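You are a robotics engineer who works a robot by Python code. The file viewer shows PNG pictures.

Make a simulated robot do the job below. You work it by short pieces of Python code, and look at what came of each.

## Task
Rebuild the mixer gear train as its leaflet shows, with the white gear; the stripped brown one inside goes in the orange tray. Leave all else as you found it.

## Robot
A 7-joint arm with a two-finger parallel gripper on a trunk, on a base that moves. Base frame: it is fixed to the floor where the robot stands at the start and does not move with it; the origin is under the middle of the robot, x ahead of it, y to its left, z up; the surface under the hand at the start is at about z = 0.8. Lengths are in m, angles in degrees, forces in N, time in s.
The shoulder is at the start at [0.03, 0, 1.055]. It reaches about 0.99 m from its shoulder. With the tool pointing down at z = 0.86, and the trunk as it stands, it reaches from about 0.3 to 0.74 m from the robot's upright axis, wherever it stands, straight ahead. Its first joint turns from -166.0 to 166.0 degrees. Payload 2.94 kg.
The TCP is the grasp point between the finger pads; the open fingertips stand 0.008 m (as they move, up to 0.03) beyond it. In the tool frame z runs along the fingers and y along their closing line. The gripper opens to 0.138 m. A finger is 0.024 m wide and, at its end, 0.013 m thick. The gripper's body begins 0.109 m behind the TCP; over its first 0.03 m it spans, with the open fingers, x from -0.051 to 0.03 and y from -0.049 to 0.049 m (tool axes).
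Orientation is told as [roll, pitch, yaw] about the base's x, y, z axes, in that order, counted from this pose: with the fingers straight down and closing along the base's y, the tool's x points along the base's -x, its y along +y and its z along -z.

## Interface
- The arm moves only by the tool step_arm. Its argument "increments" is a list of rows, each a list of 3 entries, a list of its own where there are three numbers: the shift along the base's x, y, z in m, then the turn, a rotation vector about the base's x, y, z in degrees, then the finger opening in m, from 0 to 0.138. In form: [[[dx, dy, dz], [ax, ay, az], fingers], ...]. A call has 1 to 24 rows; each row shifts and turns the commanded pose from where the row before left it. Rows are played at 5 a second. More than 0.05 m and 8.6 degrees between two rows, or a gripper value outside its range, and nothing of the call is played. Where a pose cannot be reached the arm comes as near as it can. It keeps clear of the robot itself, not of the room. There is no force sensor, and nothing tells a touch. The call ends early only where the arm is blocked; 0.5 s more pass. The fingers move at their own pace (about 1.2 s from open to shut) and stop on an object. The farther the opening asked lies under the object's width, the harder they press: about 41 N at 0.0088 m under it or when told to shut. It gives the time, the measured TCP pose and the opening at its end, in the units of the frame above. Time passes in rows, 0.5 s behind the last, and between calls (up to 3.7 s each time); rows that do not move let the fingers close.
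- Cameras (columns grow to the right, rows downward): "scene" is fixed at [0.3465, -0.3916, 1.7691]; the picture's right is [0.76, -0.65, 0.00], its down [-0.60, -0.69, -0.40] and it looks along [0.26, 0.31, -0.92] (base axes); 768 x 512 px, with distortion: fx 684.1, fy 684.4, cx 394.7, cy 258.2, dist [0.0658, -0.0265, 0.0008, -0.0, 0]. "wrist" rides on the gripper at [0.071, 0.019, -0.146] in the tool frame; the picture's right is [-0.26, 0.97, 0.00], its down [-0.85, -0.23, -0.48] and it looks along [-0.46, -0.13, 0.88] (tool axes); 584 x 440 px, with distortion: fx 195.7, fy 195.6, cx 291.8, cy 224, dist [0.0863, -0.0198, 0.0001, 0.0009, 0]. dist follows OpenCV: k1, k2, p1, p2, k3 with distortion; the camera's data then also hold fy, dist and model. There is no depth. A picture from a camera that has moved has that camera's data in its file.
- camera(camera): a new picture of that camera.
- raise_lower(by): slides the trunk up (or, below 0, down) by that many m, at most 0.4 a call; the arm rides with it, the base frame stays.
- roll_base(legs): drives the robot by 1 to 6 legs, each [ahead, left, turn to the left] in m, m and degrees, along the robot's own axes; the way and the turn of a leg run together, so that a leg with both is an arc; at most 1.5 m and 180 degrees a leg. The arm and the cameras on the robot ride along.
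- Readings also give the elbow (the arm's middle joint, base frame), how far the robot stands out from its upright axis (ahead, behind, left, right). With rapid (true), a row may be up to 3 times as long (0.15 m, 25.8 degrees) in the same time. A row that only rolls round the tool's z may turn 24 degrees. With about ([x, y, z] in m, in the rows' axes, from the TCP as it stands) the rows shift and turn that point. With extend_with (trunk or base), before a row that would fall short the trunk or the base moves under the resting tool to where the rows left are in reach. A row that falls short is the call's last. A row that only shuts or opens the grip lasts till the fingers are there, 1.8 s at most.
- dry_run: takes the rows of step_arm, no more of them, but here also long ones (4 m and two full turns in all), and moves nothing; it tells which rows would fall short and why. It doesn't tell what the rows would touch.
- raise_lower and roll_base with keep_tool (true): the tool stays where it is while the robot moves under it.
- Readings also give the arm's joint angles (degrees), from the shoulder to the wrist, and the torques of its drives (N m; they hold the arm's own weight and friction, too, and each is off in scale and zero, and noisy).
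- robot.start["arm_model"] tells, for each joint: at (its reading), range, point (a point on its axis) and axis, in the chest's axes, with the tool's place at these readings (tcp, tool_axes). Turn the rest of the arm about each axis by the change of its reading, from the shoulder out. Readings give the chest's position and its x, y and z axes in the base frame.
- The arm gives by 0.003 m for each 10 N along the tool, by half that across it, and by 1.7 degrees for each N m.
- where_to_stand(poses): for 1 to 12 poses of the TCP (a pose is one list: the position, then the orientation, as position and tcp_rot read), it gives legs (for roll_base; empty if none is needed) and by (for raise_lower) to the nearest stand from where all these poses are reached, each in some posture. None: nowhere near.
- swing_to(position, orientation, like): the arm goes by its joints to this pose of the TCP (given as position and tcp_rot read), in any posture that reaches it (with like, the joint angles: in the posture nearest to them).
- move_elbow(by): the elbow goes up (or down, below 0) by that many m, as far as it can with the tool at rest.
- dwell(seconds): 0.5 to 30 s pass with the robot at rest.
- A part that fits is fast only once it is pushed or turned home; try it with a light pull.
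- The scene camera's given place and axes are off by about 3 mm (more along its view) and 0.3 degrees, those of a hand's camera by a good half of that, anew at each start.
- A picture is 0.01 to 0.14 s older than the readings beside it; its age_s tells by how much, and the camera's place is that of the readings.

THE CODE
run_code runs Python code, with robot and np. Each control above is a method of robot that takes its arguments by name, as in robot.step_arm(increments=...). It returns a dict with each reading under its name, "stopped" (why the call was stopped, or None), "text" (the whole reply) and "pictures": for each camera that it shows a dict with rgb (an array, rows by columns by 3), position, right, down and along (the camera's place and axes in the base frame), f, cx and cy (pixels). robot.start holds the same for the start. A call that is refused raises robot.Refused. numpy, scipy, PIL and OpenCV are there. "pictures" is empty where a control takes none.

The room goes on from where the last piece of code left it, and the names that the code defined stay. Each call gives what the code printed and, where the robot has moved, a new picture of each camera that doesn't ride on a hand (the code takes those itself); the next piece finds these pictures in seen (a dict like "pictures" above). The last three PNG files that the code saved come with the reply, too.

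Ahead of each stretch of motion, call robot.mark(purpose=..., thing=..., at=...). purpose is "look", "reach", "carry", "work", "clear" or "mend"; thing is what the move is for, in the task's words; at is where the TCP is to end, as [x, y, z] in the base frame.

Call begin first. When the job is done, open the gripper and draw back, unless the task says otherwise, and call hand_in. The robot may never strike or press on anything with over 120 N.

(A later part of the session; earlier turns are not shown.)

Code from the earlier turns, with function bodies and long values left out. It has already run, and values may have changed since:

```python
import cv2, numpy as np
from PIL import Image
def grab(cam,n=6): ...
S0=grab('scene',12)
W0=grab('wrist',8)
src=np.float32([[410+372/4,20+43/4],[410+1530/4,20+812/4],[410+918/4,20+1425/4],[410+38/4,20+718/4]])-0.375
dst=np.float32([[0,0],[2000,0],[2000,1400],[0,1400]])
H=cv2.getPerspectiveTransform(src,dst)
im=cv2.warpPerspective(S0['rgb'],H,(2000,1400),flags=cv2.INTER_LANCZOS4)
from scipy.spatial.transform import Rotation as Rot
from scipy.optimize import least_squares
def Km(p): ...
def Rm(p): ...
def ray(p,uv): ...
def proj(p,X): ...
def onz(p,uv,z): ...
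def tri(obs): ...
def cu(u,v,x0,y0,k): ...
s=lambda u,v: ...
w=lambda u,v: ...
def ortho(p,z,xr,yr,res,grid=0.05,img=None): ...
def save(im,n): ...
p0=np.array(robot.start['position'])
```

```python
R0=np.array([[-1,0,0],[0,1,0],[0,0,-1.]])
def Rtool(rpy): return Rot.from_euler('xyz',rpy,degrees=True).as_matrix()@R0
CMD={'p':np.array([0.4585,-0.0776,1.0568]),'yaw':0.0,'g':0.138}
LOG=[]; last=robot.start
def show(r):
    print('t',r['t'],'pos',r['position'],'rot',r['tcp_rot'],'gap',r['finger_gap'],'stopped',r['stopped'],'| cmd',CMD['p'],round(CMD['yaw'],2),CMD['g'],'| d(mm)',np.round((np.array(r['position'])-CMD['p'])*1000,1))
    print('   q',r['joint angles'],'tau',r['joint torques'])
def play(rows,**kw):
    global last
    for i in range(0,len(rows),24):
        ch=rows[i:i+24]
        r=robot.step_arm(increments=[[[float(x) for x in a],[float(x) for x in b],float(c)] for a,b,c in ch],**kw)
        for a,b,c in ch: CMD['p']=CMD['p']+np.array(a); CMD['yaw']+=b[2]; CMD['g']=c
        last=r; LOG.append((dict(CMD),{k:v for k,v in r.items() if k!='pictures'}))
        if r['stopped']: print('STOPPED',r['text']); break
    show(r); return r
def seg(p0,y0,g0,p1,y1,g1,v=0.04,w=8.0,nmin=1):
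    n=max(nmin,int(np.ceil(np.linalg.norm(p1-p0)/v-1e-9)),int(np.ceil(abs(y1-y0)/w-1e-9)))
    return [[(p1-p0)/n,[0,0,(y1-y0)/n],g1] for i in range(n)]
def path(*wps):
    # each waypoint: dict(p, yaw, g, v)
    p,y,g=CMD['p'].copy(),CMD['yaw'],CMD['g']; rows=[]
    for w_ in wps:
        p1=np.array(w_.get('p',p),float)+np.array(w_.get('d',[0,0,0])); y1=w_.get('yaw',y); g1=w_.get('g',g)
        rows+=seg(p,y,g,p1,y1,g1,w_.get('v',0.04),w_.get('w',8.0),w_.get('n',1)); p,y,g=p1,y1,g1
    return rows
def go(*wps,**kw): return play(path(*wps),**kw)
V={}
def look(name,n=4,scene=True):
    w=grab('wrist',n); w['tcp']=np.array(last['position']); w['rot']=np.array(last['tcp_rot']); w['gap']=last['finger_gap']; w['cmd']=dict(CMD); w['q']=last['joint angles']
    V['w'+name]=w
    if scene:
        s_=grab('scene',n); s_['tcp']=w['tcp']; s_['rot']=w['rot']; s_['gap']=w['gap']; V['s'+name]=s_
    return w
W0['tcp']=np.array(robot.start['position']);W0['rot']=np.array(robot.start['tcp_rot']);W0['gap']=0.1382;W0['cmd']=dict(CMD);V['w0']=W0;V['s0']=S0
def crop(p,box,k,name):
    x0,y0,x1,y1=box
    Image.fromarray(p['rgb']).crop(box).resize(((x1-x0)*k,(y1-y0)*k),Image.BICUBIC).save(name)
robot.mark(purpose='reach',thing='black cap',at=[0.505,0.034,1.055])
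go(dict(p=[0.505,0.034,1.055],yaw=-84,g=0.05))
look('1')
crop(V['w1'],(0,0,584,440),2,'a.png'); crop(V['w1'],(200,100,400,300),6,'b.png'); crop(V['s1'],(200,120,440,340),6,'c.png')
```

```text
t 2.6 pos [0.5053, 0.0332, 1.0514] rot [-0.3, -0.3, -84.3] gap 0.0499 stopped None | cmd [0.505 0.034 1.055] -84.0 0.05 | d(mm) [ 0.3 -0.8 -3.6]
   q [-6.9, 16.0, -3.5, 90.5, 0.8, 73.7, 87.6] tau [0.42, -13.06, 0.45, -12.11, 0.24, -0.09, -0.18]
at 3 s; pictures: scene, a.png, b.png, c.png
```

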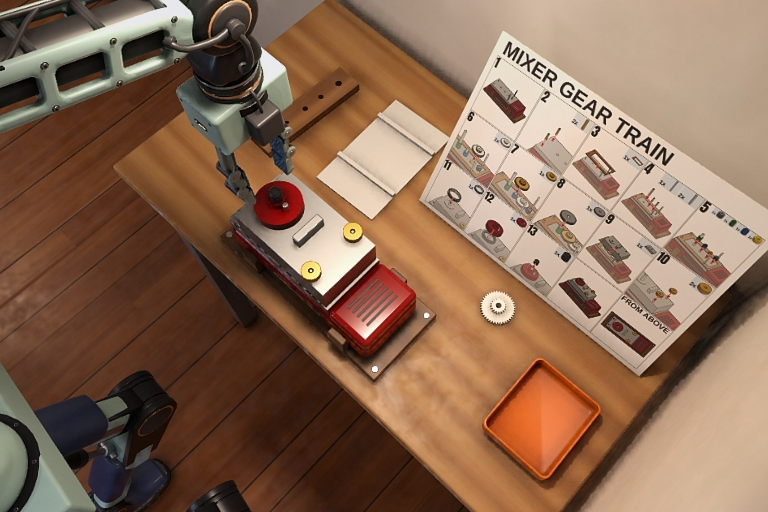

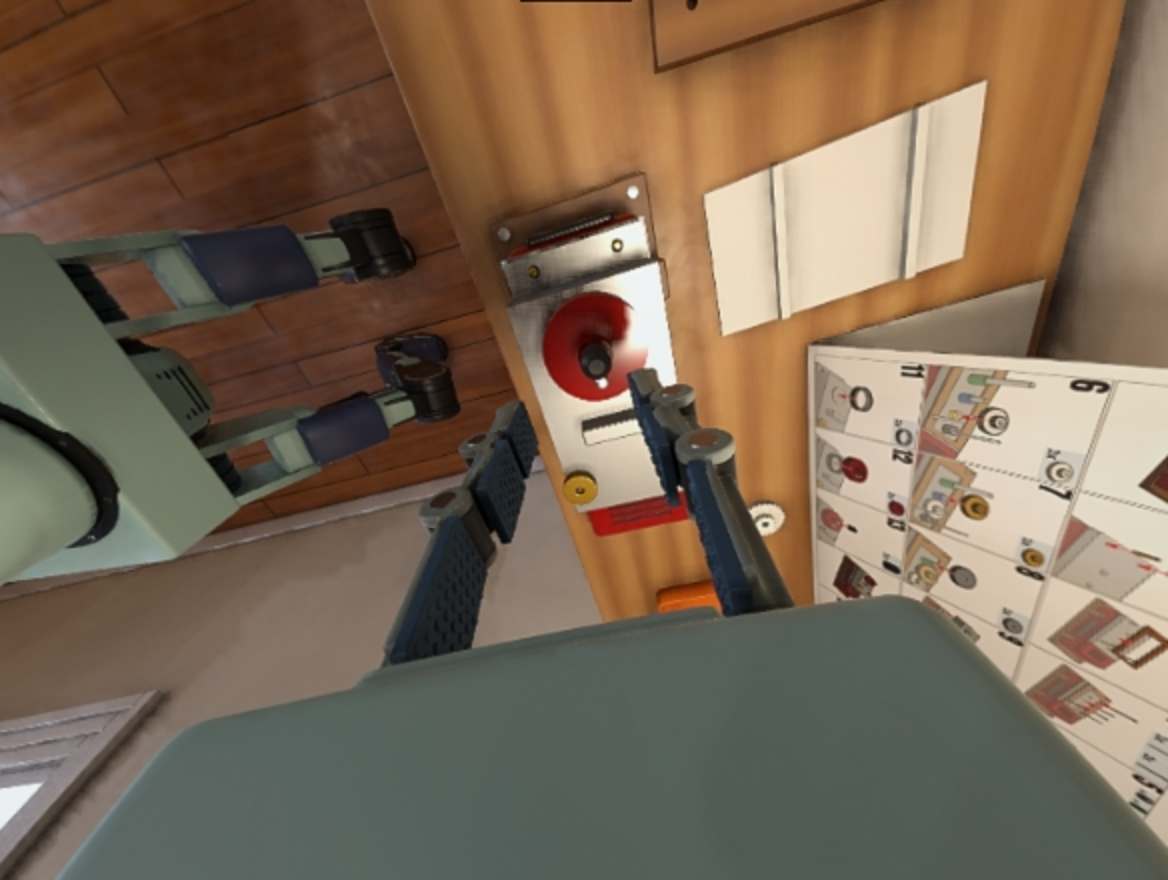

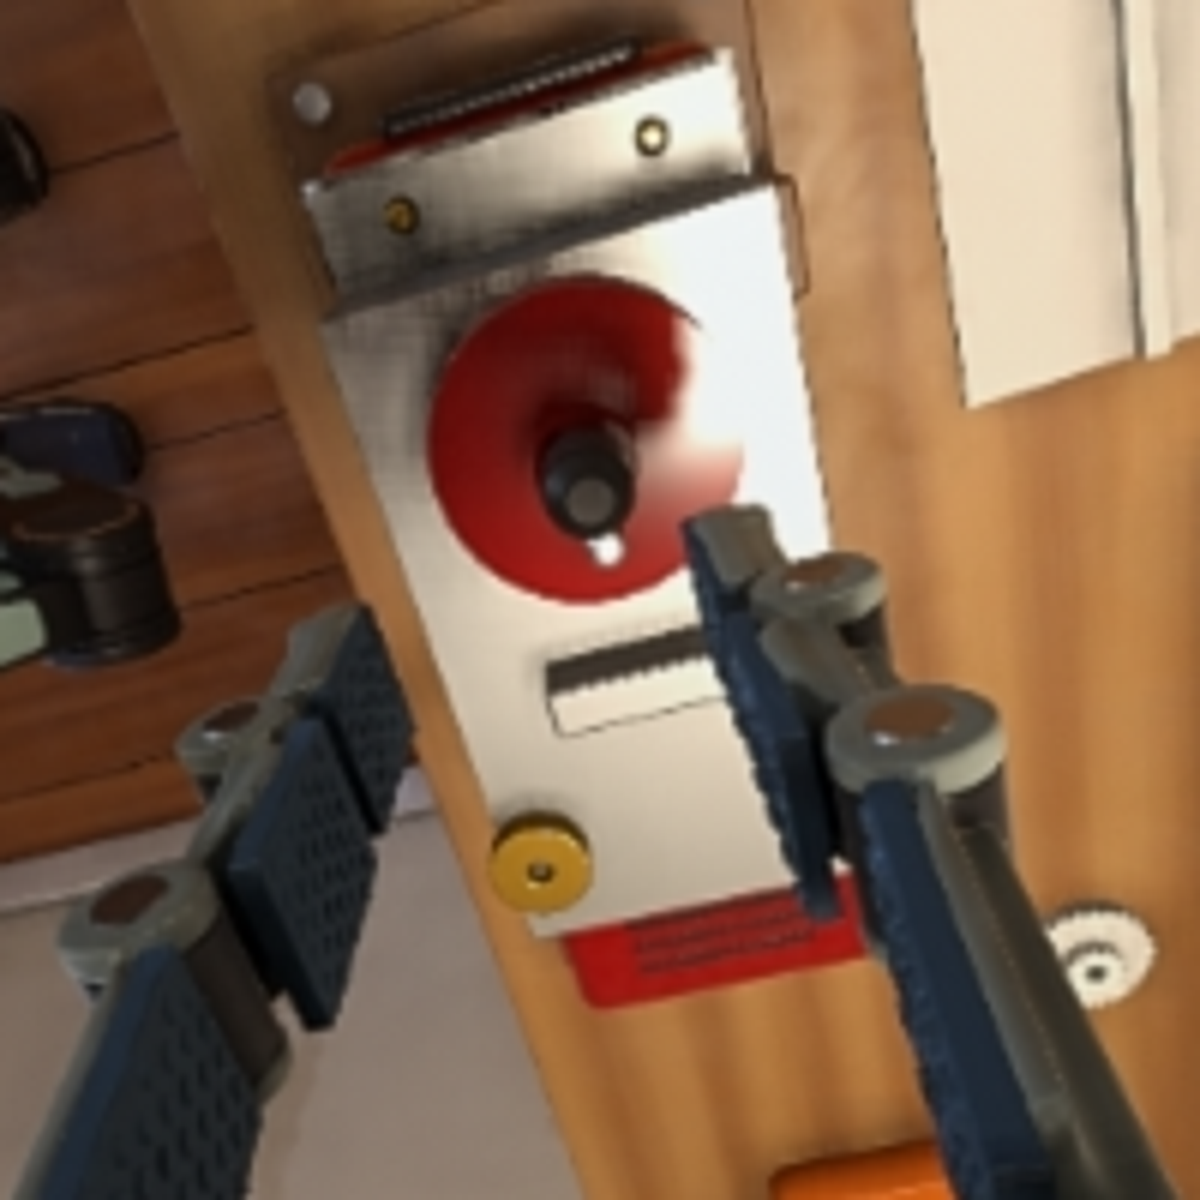

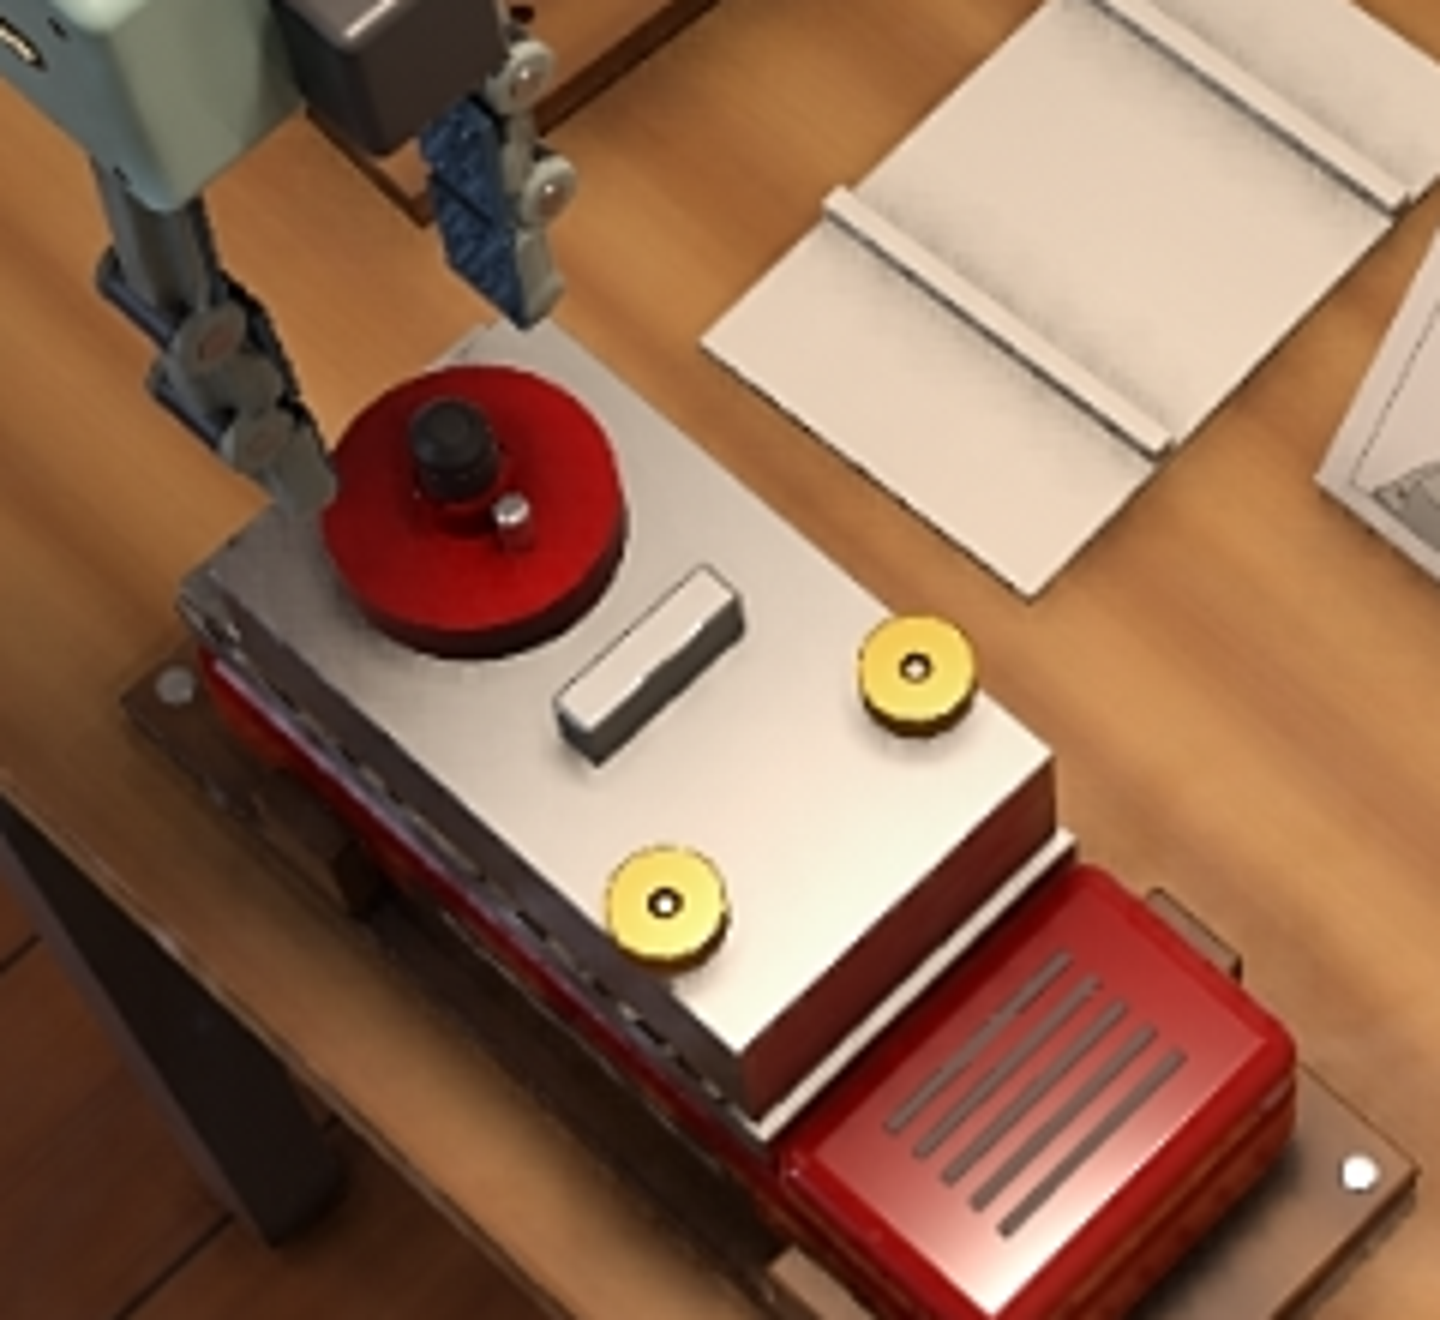

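```python
r=robot.camera(camera='wrist'); print(r['text'])
for k in ['w0','w1']:
    p=V[k]; Rt=Rtool(p['rot']); print(k,Rt.T@(p['position']-p['tcp']),(Rm(p)@Rt).round(4))
crop(V['w1'],(310,0,550,200),6,'a.png'); crop(V['s1'],(280,50,470,230),8,'b.png'); crop(V['w0'],(320,160,490,300),8,'c.png')
```

```text
taken
w0 [ 0.0706  0.0189 -0.1457] [[-0.2628  0.9649 -0.0034]
 [-0.8487 -0.2328 -0.4748]
 [-0.4589 -0.1219  0.8801]]
w1 [ 0.0706  0.0178 -0.1473] [[-0.2603  0.9655 -0.0015]
 [-0.8501 -0.2299 -0.4738]
 [-0.4578 -0.1221  0.8806]]
at 3 s; pictures: a.png, b.png, c.png
```

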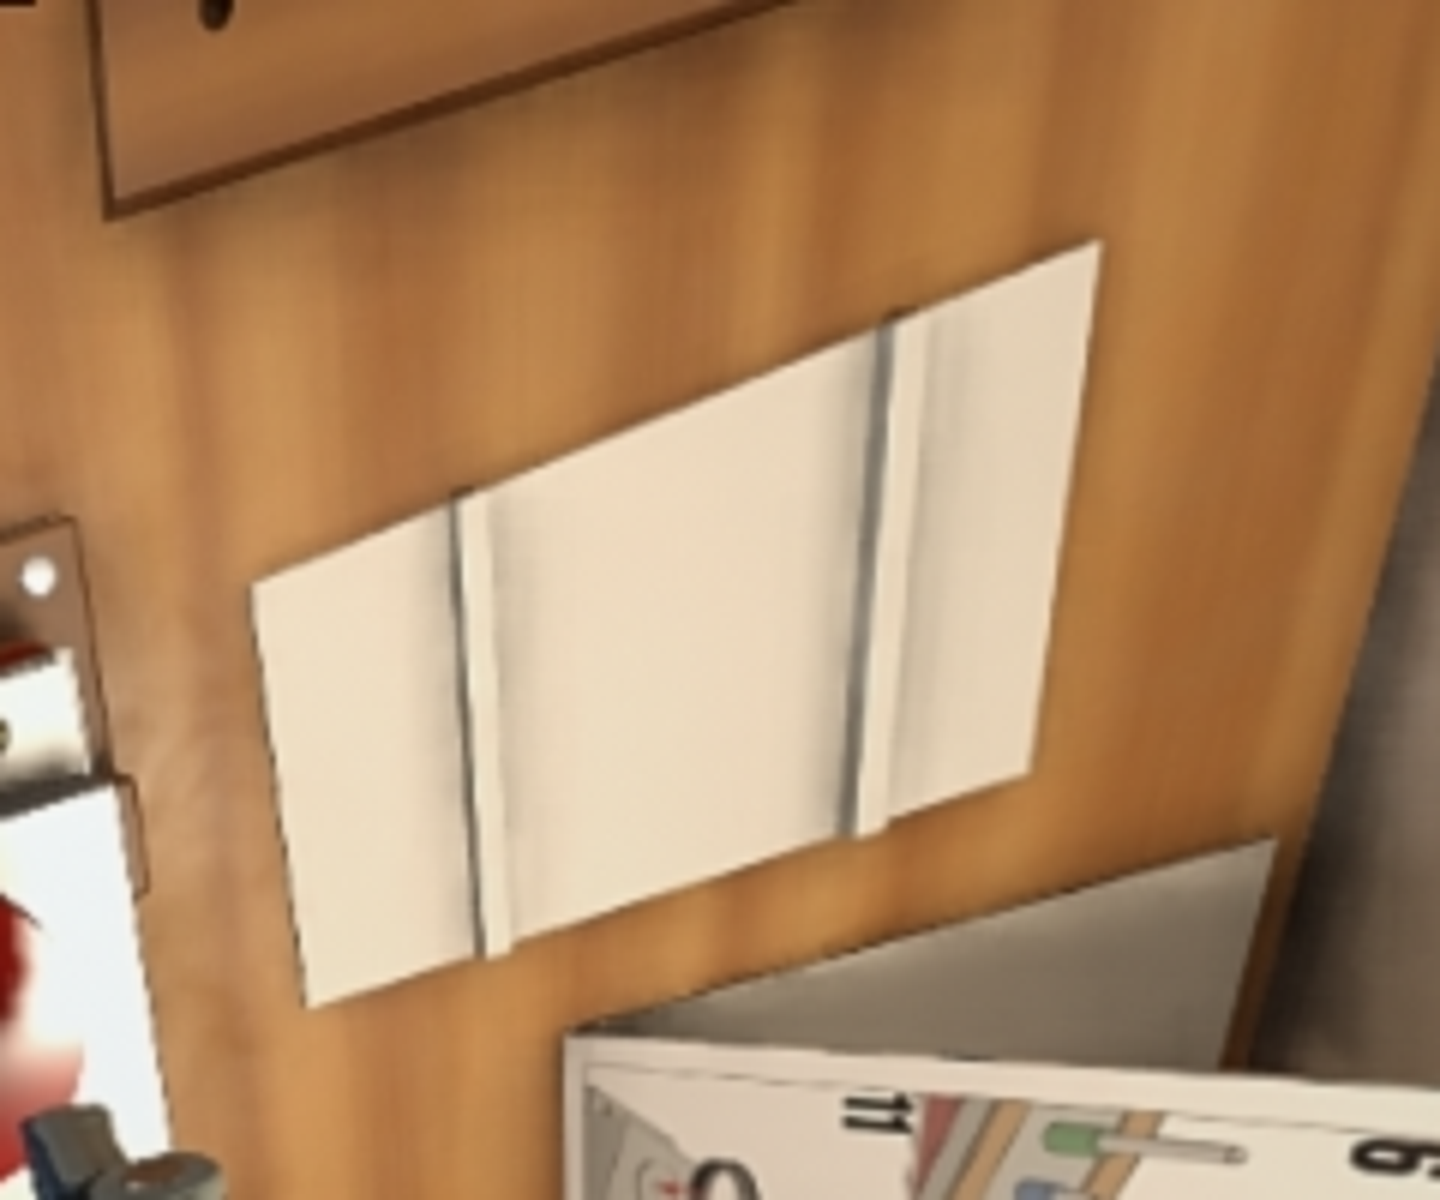

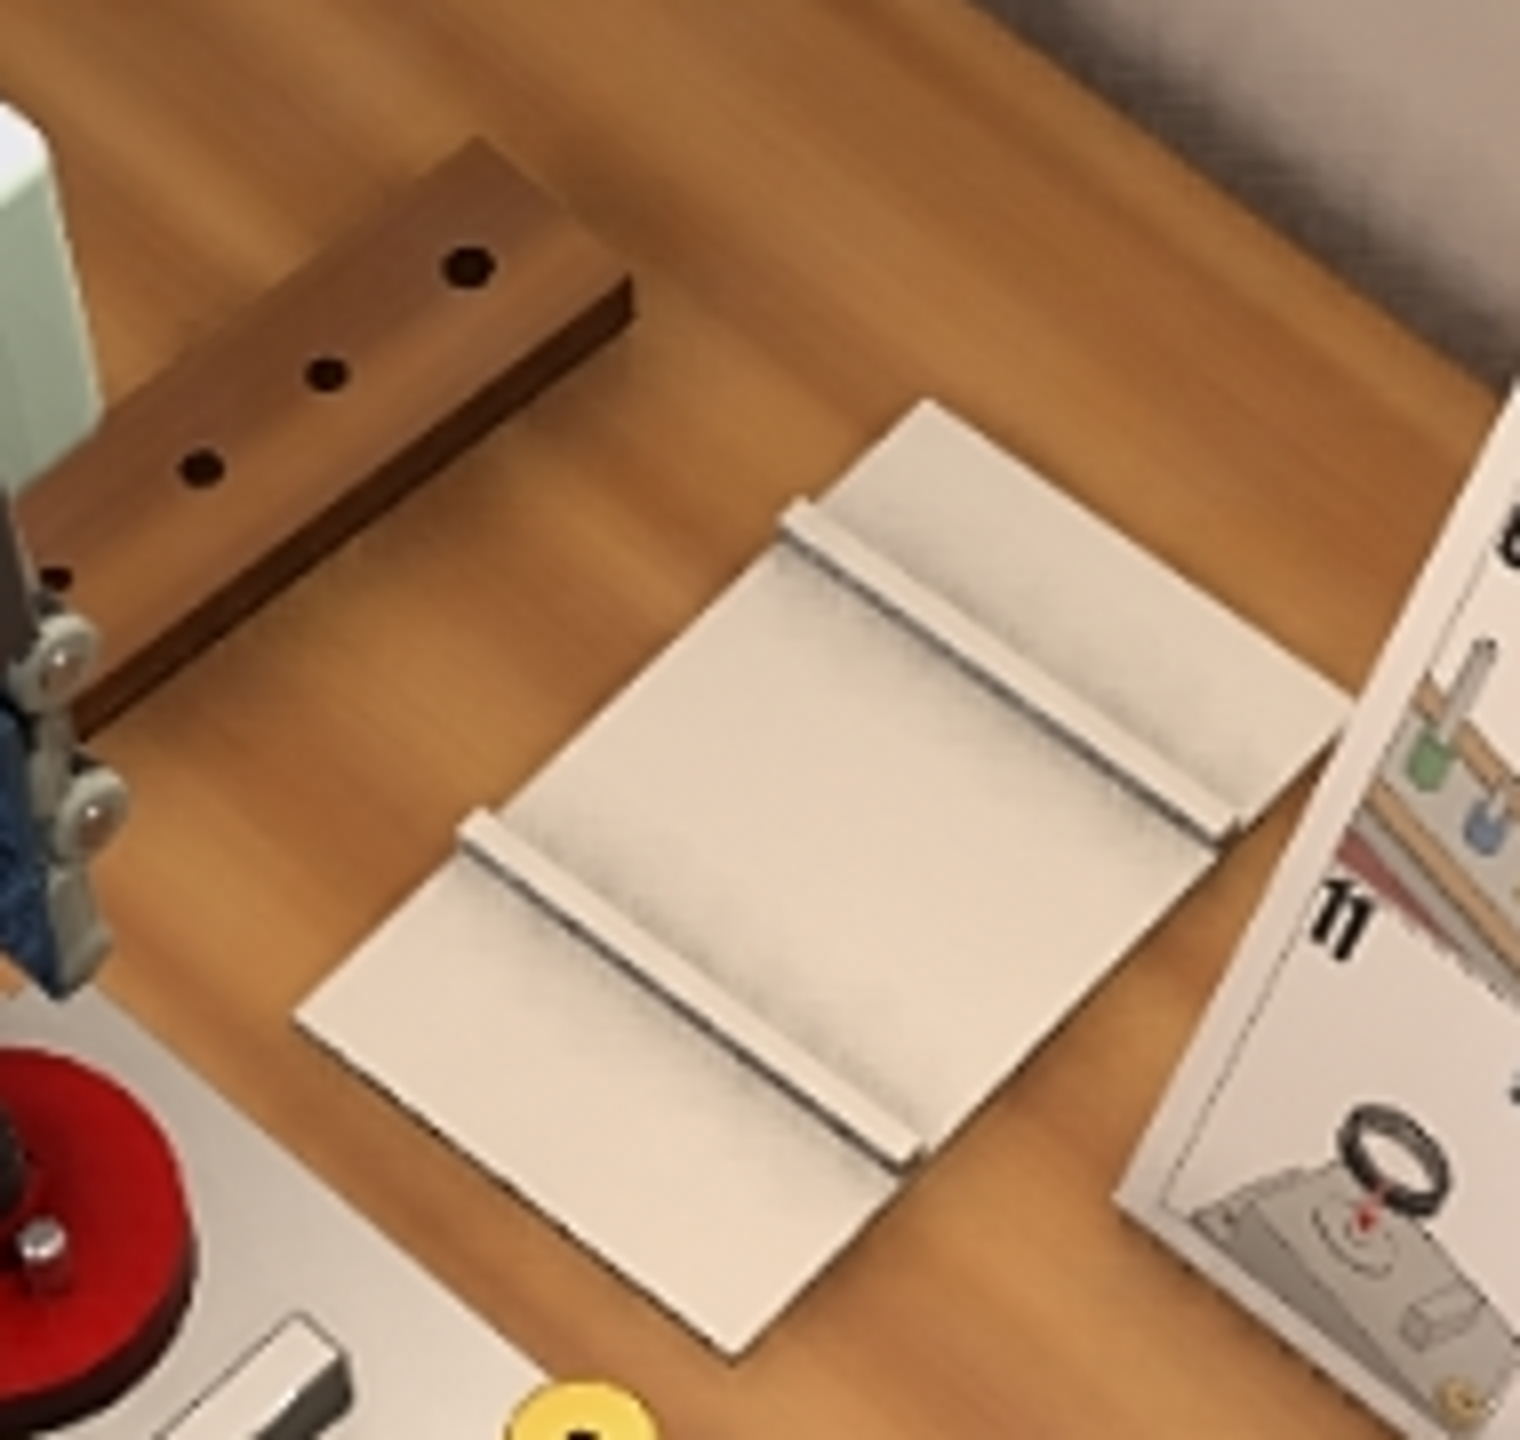

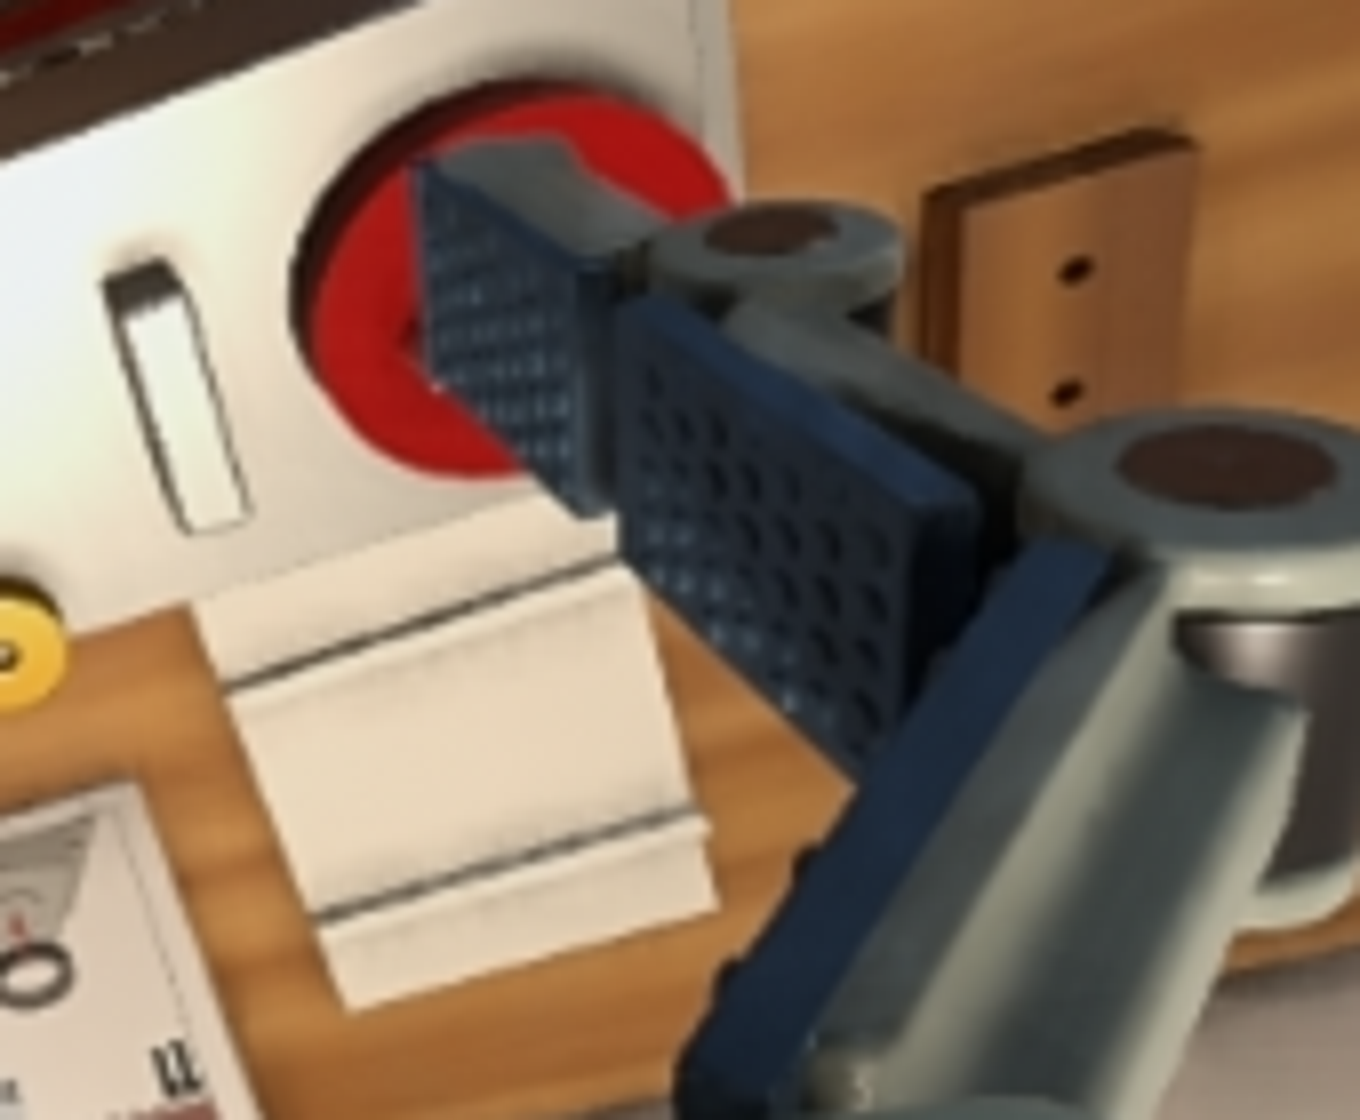

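```python
MOUNT_p=Rtool(V['w0']['rot']).T@(V['w0']['position']-V['w0']['tcp']); MOUNT_R=Rm(V['w0'])@Rtool(V['w0']['rot'])
OBS=[]  # (view, name, uv, sigma)
def add(view,org,k,sig=0.35,**pts):
    for n,(u,v) in pts.items():
        OBS[:]=[o for o in OBS if not(o[0]==view and o[1]==n)]
        OBS.append((view,n,cu(u,v,org[0],org[1],k),sig))
add('s1',(280,50),8,matNL=(294,1017),matNR=(733,1357),matFL=(927,397),matFR=(1362,706),leafBL=(1113,1197),h2=(56,578),ribFL=(802,495))
add('s1',(200,120),6,nutF=(915,666),nutN=(665,903),covFR=(1052,752),covNR=(740,1054),scrNL=(175,686),scrNR=(1358,1173),pin=(511,511),cap=(450,428),hNR=(588,727),hFR=(741,596),hFL=(707,565),hNL=(554,699),blk=(428,212))
add('s1',(200,50),4,white=(1194,1021))
add('w1',(310,0),6,matNL=(252,584),matNR=(308,1009),matFL=(1103,238),matFR=(1030,771),leafBL=(565,1037),h1=(215,10),scrFL=(38,576))
add('w1',(200,100),6,nutN=(541,872),covNR=(536,940),scrNL=(312,103),pin=(607,550),cap=(590,499),hNR=(557,739),hNL=(548,697),white=(1096,973),dowN=(400,215),dowF=(651,135),covFL=(778,180),covNL=(325,326))
add('w0',(320,160),8,matFL=(719,906),matFR=(351,1012),h1=(1077,270),h2=(1067,393),hFR=(191,535),hFL=(252,519),hNR=(122,318),hNL=(184,297),leafBL=(134,780))
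add('w0',(220,100),6,nutF=(600,851),nutN=(500,589),white=(196,1003),scrNR=(112,538),scrNL=(1066,150),covFR=(497,886),covNR=(363,571),covNL=(1108,287))
OBS[:]=[o for o in OBS if o[1] not in('ribFL','blk')]
FOBS=[] # finger tip corners: view, sx, sy, uv
FOBS+=[('w0',1,1,cu(412,162,320,160,8)),('w0',-1,1,cu(432,385,320,160,8)),('w1',1,1,cu(683,522,200,100,6)),('w1',1,-1,cu(365,603,200,100,6)),('w1',-1,-1,cu(416,735,200,100,6)),('s1',-1,1,cu(524,328,200,120,6))]
def toolpose(p):
    Rt=Rm(p).T@MOUNT_R; return np.array(p['position'])-Rt@MOUNT_p,Rt
CAL={}; PT={}
def mk(p,pos,R):
    q=dict(p); q['position']=pos; q['right'],q['down'],q['along']=R; return q
def rv(a): return Rot.from_rotvec(np.radians(a)).as_matrix()
def camof(k,cal):
    p=V[k]
    if k[0]=='s': return mk(p,np.array(p['position'])+cal['s'][:3]/1000,Rm(p)@rv(cal['s'][3:]).T)
    t,Rt=tp(k,cal)
    return mk(p,t+Rt@(MOUNT_p+cal['m'][:3]/1000),MOUNT_R@rv(cal['m'][3:]).T@Rt.T)
def tp(k,cal=None):
    cal=CAL if cal is None else cal
    k='w'+k[1:]; t,Rt=toolpose(V[k]); d=cal.get(k,np.zeros(6)); return t+d[:3]/1000,rv(d[3:])@Rt
def C(k): return camof(k,CAL)
def BA(verbose=True,sp=0.8,sr=0.15):
    cnt={}
    for o in OBS: cnt[o[1]]=cnt.get(o[1],0)+1
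    names=[n for n in cnt if cnt[n]>1]; ws=sorted({o[0] for o in OBS if o[0][0]=='w'}|{'w'+f[0][1:] for f in FOBS})
    fv=sorted({'w'+f[0][1:] for f in FOBS})
    keys=['s','m']+ws
    for n in names:
        if n not in PT: PT[n]=tri([(V[o[0]],o[2]) for o in OBS if o[1]==n])[0]
    x0=np.concatenate([CAL.get(k,np.zeros(6)) for k in keys]+[PT[n]*1000 for n in names]+[[20.]*len(fv)]+[[12.,0.]])
    byv={}
    for o in OBS:
        if o[1] in names: byv.setdefault(o[0],[]).append(o)
    def unpack(x):
        cal={k:x[6*i:6*i+6] for i,k in enumerate(keys)}; b=6*len(keys)
        P={n:x[b+3*i:b+3*i+3]/1000 for i,n in enumerate(names)}; b+=3*len(names)
        return cal,P,dict(zip(fv,x[b:b+len(fv)])),x[-2:]
    def res(x,det=False):
        cal,P,tz,ex=unpack(x); out=[]; D=[]
        for v,os in byv.items():
            e=proj(camof(v,cal),[P[o[1]] for o in os])-np.array([o[2] for o in os]); out.append((e/np.array([[o[3]] for o in os])).ravel())
            if det: D+=[(v,o[1],ee) for o,ee in zip(os,e)]
        for v,sx,sy,uv in FOBS:
            t,Rt=tp(v,cal); X=t+Rt@np.array([sx*ex[0]/1000,sy*(V[v]['gap']/2+ex[1]/1000),tz['w'+v[1:]]/1000]); e=proj(camof(v,cal),X)[0]-uv; out.append(e/0.5)
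            if det: D.append((v,'tip%d%d'%(sx,sy),e))
        out.append(cal['s']/[3,3,5,.3,.3,.3]); out.append(cal['m']/[1.8,1.8,1.8,.18,.18,.18])
        for k in ws: out.append(cal[k]/[sp,sp,sp,sr,sr,sr])
        out.append([(ex[0]-12)/1.0,ex[1]/0.5,(tz['w0']-8)/1.0])
        return D if det else np.concatenate(out)
    s=least_squares(res,x0,loss='soft_l1',f_scale=2.0)
    cal,P,tz,ex=unpack(s.x); CAL.update(cal); PT.update(P)
    D=res(s.x,True); print('rms',np.sqrt(np.mean([d[2]@d[2] for d in D])/2),'tipz',{k:(V[k]['gap'],round(v,1)) for k,v in tz.items()},ex)
    for k in keys: print(k,np.round(cal[k],2))
    for d in D:
        if np.linalg.norm(d[2])>0.8: print('  big',d)
    if verbose:
        for n in names: print(n,P[n])
BA()
```

```text
rms 5.589714934544346 tipz {'w0': (0.1382, np.float64(7.8)), 'w1': (0.0499, np.float64(28.4))} [12.1869  0.2387]
s [-1.36 -2.08  0.18 -0.37  0.15 -0.2 ]
m [-0.19  1.43  0.66  0.01 -0.01 -0.13]
w0 [ 0.34  0.34 -0.28  0.   -0.01  0.04]
w1 [-0.24 -0.2   0.27 -0.    0.02  0.  ]
  big ('s1', 'scrNR', array([-0.2615,  1.1865]))
  big ('w0', 'scrNR', array([ 0.9156, 59.6394]))
matNL [0.6182 0.1133 0.8025]
matNR [ 0.6355 -0.0043  0.8044]
matFL [0.8147 0.1444 0.8026]
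matFR [0.8322 0.0266 0.8037]
leafBL [ 0.7151 -0.0274  0.8062]
h2 [0.6425 0.2211 0.8138]
nutF [ 0.5624 -0.0583  0.9469]
nutN [ 0.4859 -0.0664  0.9457]
covFR [ 0.5763 -0.0885  0.932 ]
covNR [ 0.4788 -0.0988  0.9307]
scrNL [0.45   0.1132 0.8172]
scrNR [ 0.5667 -0.203   0.9081]
pin [0.5151 0.0233 0.9621]
cap [0.5137 0.0396 0.9789]
hNR [ 0.4973 -0.0251  0.9519]
hFR [ 0.544  -0.0198  0.9484]
hFL [ 0.543  -0.0089  0.9491]
hNL [ 0.4965 -0.0144  0.9507]
white [ 0.6835 -0.2388  0.8148]
h1 [0.6055 0.2167 0.8176]
covNL [0.4611 0.0714 0.9298]
at 3 s; pictures: none, as the robot has not moved
```

```python
add('s1',(200,50),4,scrNR=(699,1276)); PT.pop('scrNR')
BA()
def circ(c,r,n=72):
    a=np.linspace(0,2*np.pi,n); return np.array(c)+np.c_[r*np.cos(a),r*np.sin(a),0*a]
def overlay(k,ctr,half,z,curves=(),cam=None,gam=1.0):
    p=C(k) if cam is None else cam; c=proj(p,ctr)[0] if len(ctr)==3 else np.array(ctr)
    x0,y0=int(c[0]-half),int(c[1]-half)
    im=np.array(Image.fromarray(p['rgb']).crop((x0,y0,x0+2*half,y0+2*half)).resize((2*half*z,2*half*z),Image.BICUBIC))
    if gam!=1: im=(255*(im/255.)**gam).astype(np.uint8)
    cols=[(0,255,0),(0,255,255),(255,0,255),(255,255,0),(80,80,255)]
    for i,cv in enumerate(curves):
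        uv=(proj(p,cv)-[x0,y0]+.5)*z-.5
        for q in uv: cv2.circle(im,(int(round(q[0]*16)),int(round(q[1]*16))),20,cols[i%5],-1,cv2.LINE_AA,4)
    print(k,'crop org',(x0,y0),'zoom',z); return im
c=PT['cap']
save(np.hstack([overlay('s1',c-[0,0,.02],35,12,gam=.6),overlay('w1',c-[0,0,.02],35,12,gam=.6)]),'a.png')
```

```text
rms 0.1488247814848835 tipz {'w0': (0.1382, np.float64(7.8)), 'w1': (0.0499, np.float64(28.5))} [12.1917  0.2613]
s [-1.02 -1.74 -0.34 -0.39  0.11 -0.11]
m [-0.05  1.4   0.63 -0.02 -0.04 -0.1 ]
w0 [ 0.22  0.25 -0.2   0.03 -0.02  0.01]
w1 [-0.15 -0.12  0.21 -0.02  0.03  0.02]
matNL [0.6182 0.1133 0.8027]
matNR [ 0.6356 -0.0043  0.8048]
matFL [0.8141 0.1441 0.8037]
matFR [0.8318 0.0266 0.8046]
leafBL [ 0.7151 -0.0274  0.8068]
h2 [0.6417 0.2197 0.816 ]
nutF [ 0.5625 -0.0583  0.947 ]
nutN [ 0.486  -0.0664  0.9456]
covFR [ 0.5764 -0.0885  0.9321]
covNR [ 0.4789 -0.0988  0.9307]
scrNL [0.4502 0.1133 0.8171]
pin [0.5152 0.0233 0.962 ]
cap [0.5138 0.0396 0.9787]
hNR [ 0.4974 -0.0251  0.9518]
hFR [ 0.5441 -0.0198  0.9485]
hFL [ 0.5431 -0.0089  0.9492]
hNL [ 0.4966 -0.0143  0.9506]
white [ 0.6836 -0.2386  0.8153]
h1 [0.6055 0.2164 0.8185]
covNL [0.4613 0.0715 0.9298]
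scrNR [ 0.4836 -0.1934  0.8182]
s1 crop org (241, 163) zoom 12
w1 crop org (262, 142) zoom 12
at 3 s; pictures: a.png
```

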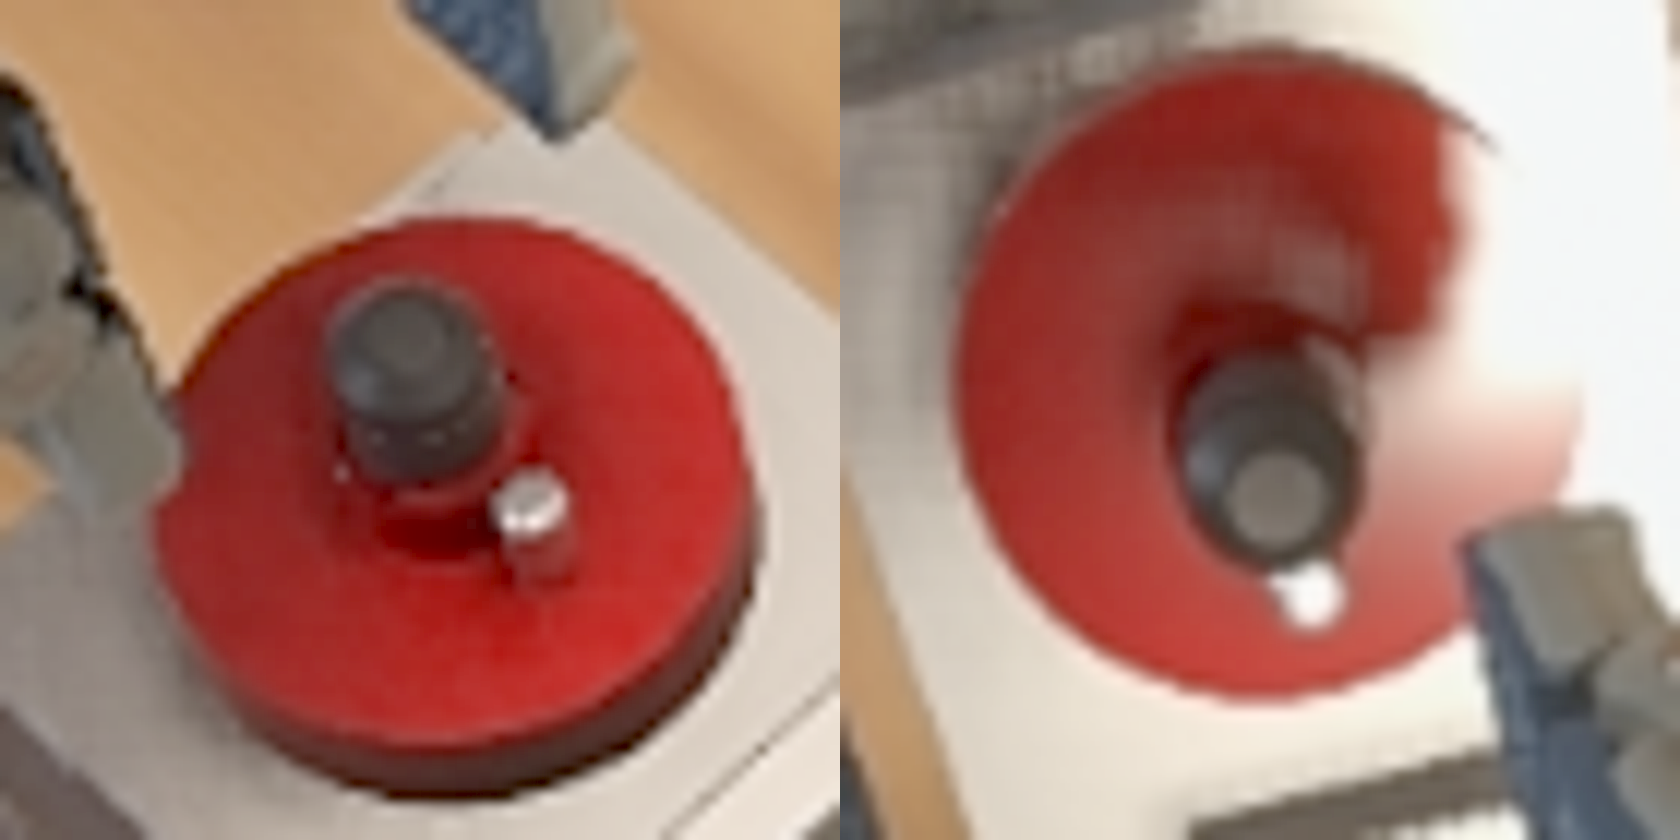

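```python
def fitcirc(obs,c0,r0,fix={}):
    # obs: list of (cam, [uv])
    def res(x):
        x=x.copy()
        for i,v in fix.items(): x[i]=v
        out=[]
        for p,uvs in obs:
            for uv in uvs:
                X=onz(p,uv,x[2]); out.append((np.linalg.norm(X[:2]-x[:2])-x[3])*1000)
        return out
    s=least_squares(res,np.r_[c0,r0],x_scale=1e-3); x=s.x
    for i,v in fix.items(): x[i]=v
    return x,np.sqrt(np.mean(s.fun**2))
S=lambda L:[cu(u,v,241,163,12) for u,v in L]; W=lambda L:[cu(u-840,v,262,142,12) for u,v in L]
d,e=fitcirc([(C('s1'),S([(460,217),(600,252),(700,340),(742,470),(700,610),(590,705),(420,747),(270,700),(165,560),(300,265),(200,370)])),(C('w1'),W([(955,400),(985,540),(1080,645),(1260,702),(1420,665),(1570,480),(1583,410),(1260,58),(1100,110),(990,250)]))],[.513,.039,.945],.033); print(d,e)
print(fitcirc([(C('s1'),S([(470,803),(630,755),(735,640),(765,530),(300,760)]))],[.513,.039,.935],.033,{0:d[0],1:d[1],3:d[3]}))
cp=tri([(C('s1'),S([(405,333)])[0]),(C('w1'),W([(1277,497)])[0])]); print(cp)
x,y=d[:2]
cv=[circ([x,y,d[2]],d[3]),circ([x,y,0.9787],0.004,24),circ([x,y,0.974],0.008,36),circ([x,y,0.960],0.008,36),circ([x,y,0.960],0.0105,36)]
save(np.hstack([overlay('s1',c-[0,0,.02],35,12,cv,gam=.6),overlay('w1',c-[0,0,.02],35,12,cv,gam=.6)]),'a.png')
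print(tp('w1')[0],Rot.from_matrix(tp('w1')[1]@R0.T).as_euler('xyz',degrees=True),tp('w0')[0])
```

```text
[0.5135 0.0395 0.9472 0.0334] 0.5286505143286677
(array([0.5135, 0.0395, 0.9324, 0.0334]), np.float64(0.2817020552683716))
(array([0.5138, 0.0398, 0.9801]), [array([-0.05,  0.02]), array([0.04, 0.01])])
s1 crop org (241, 163) zoom 12
w1 crop org (262, 142) zoom 12
[0.504  0.0332 1.0531] [ -0.4186  -0.2186 -84.1403] [ 0.4587 -0.0774  1.0566]
at 3 s; pictures: a.png
```

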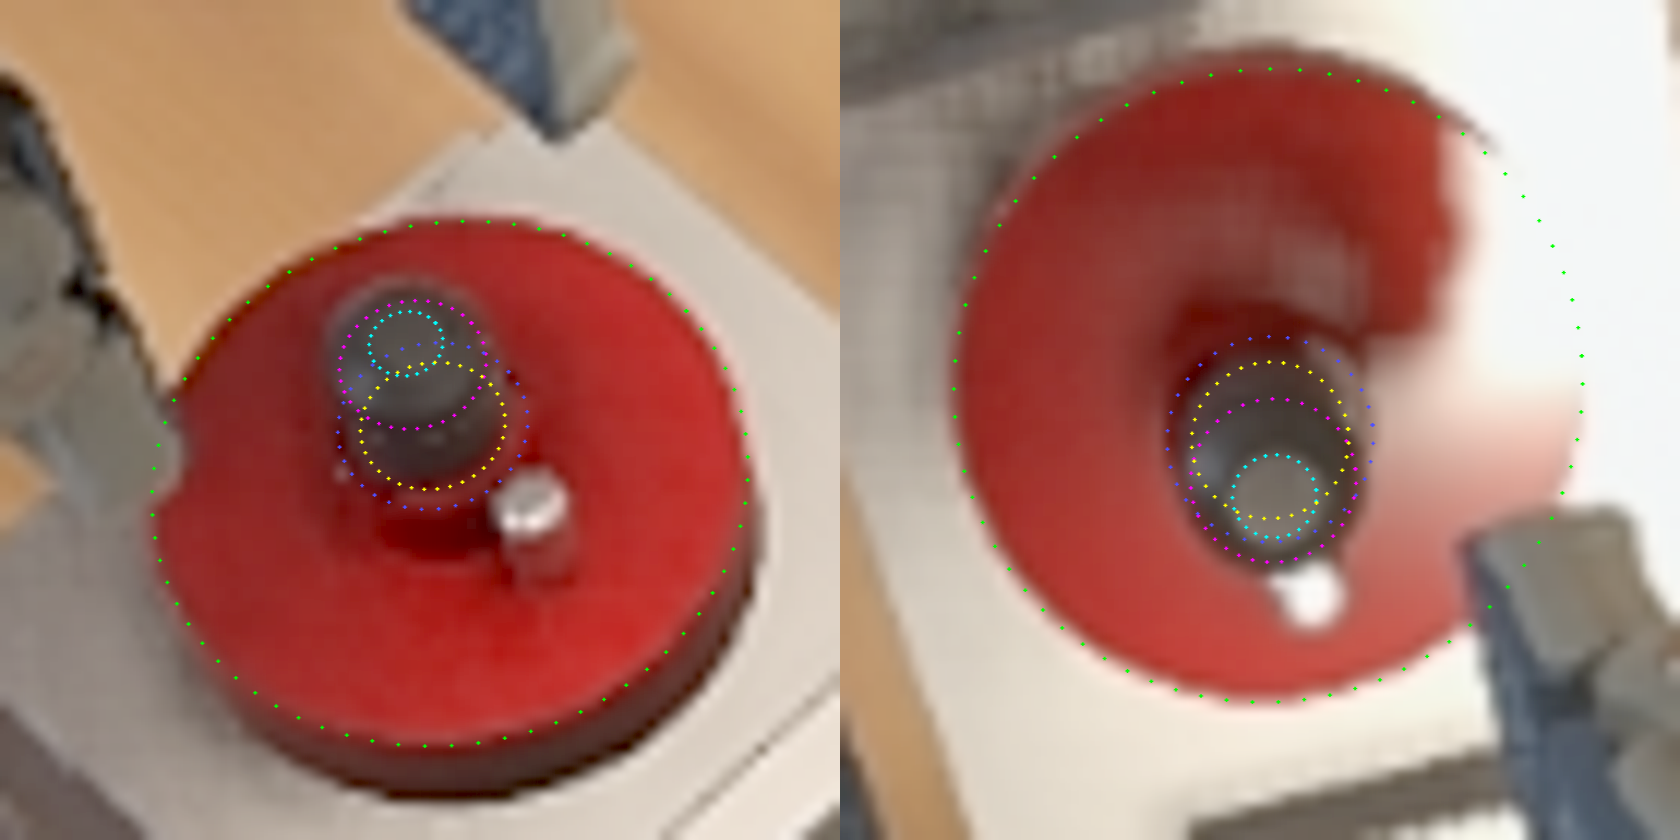

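```python
OFF=np.array([-0.001,-0.0008,-0.0019])
AX=np.array([0.5137,0.0396])
def T(x,y,z): return np.array([x,y,z])-OFF
robot.mark(purpose='reach',thing='black cap',at=[0.5137,0.0396,0.994])
go(dict(p=T(*AX,1.025),g=0.04),dict(p=T(*AX,0.994),v=0.016))
look('2')
def state(k):
    t,R=tp(k); e=Rot.from_matrix(R@R0.T).as_euler('xyz',degrees=True); print(k,'tcp',t,'rot',e.round(2),'-cmd',((t-V['w'+k[1:]]['cmd']['p'])*1000).round(1),'gap',V[k]['gap']); return t
state('w2')
x,y=AX
cv=[circ([x,y,d[2]],d[3]),circ([x,y,0.980],0.0045,24),circ([x,y,0.961],0.0085,36)]
save(np.hstack([overlay('s2',c-[0,0,.0],50,8,cv,gam=.6),overlay('w2',c-[0,0,.02],50,8,cv,gam=.6)]),'a.png')
```

```text
t 3.8 pos [0.5138, 0.0386, 0.9937] rot [-0.3, -0.2, -84.3] gap 0.0397 stopped None | cmd [0.5147 0.0404 0.9959] -84.0 0.04 | d(mm) [-0.9 -1.8 -2.2]
   q [-7.4, 19.9, -3.4, 95.0, 1.1, 65.4, 87.9] tau [0.04, -13.14, 0.12, -11.62, 0.05, -0.02, -0.03]
w2 tcp [0.5137 0.04   0.9938] rot [ -0.52  -0.17 -84.2 ] -cmd [-1.  -0.4 -2.1] gap 0.0397
s2 crop org (224, 140) zoom 8
w2 crop org (240, 152) zoom 8
at 4 s; pictures: scene, a.png
```

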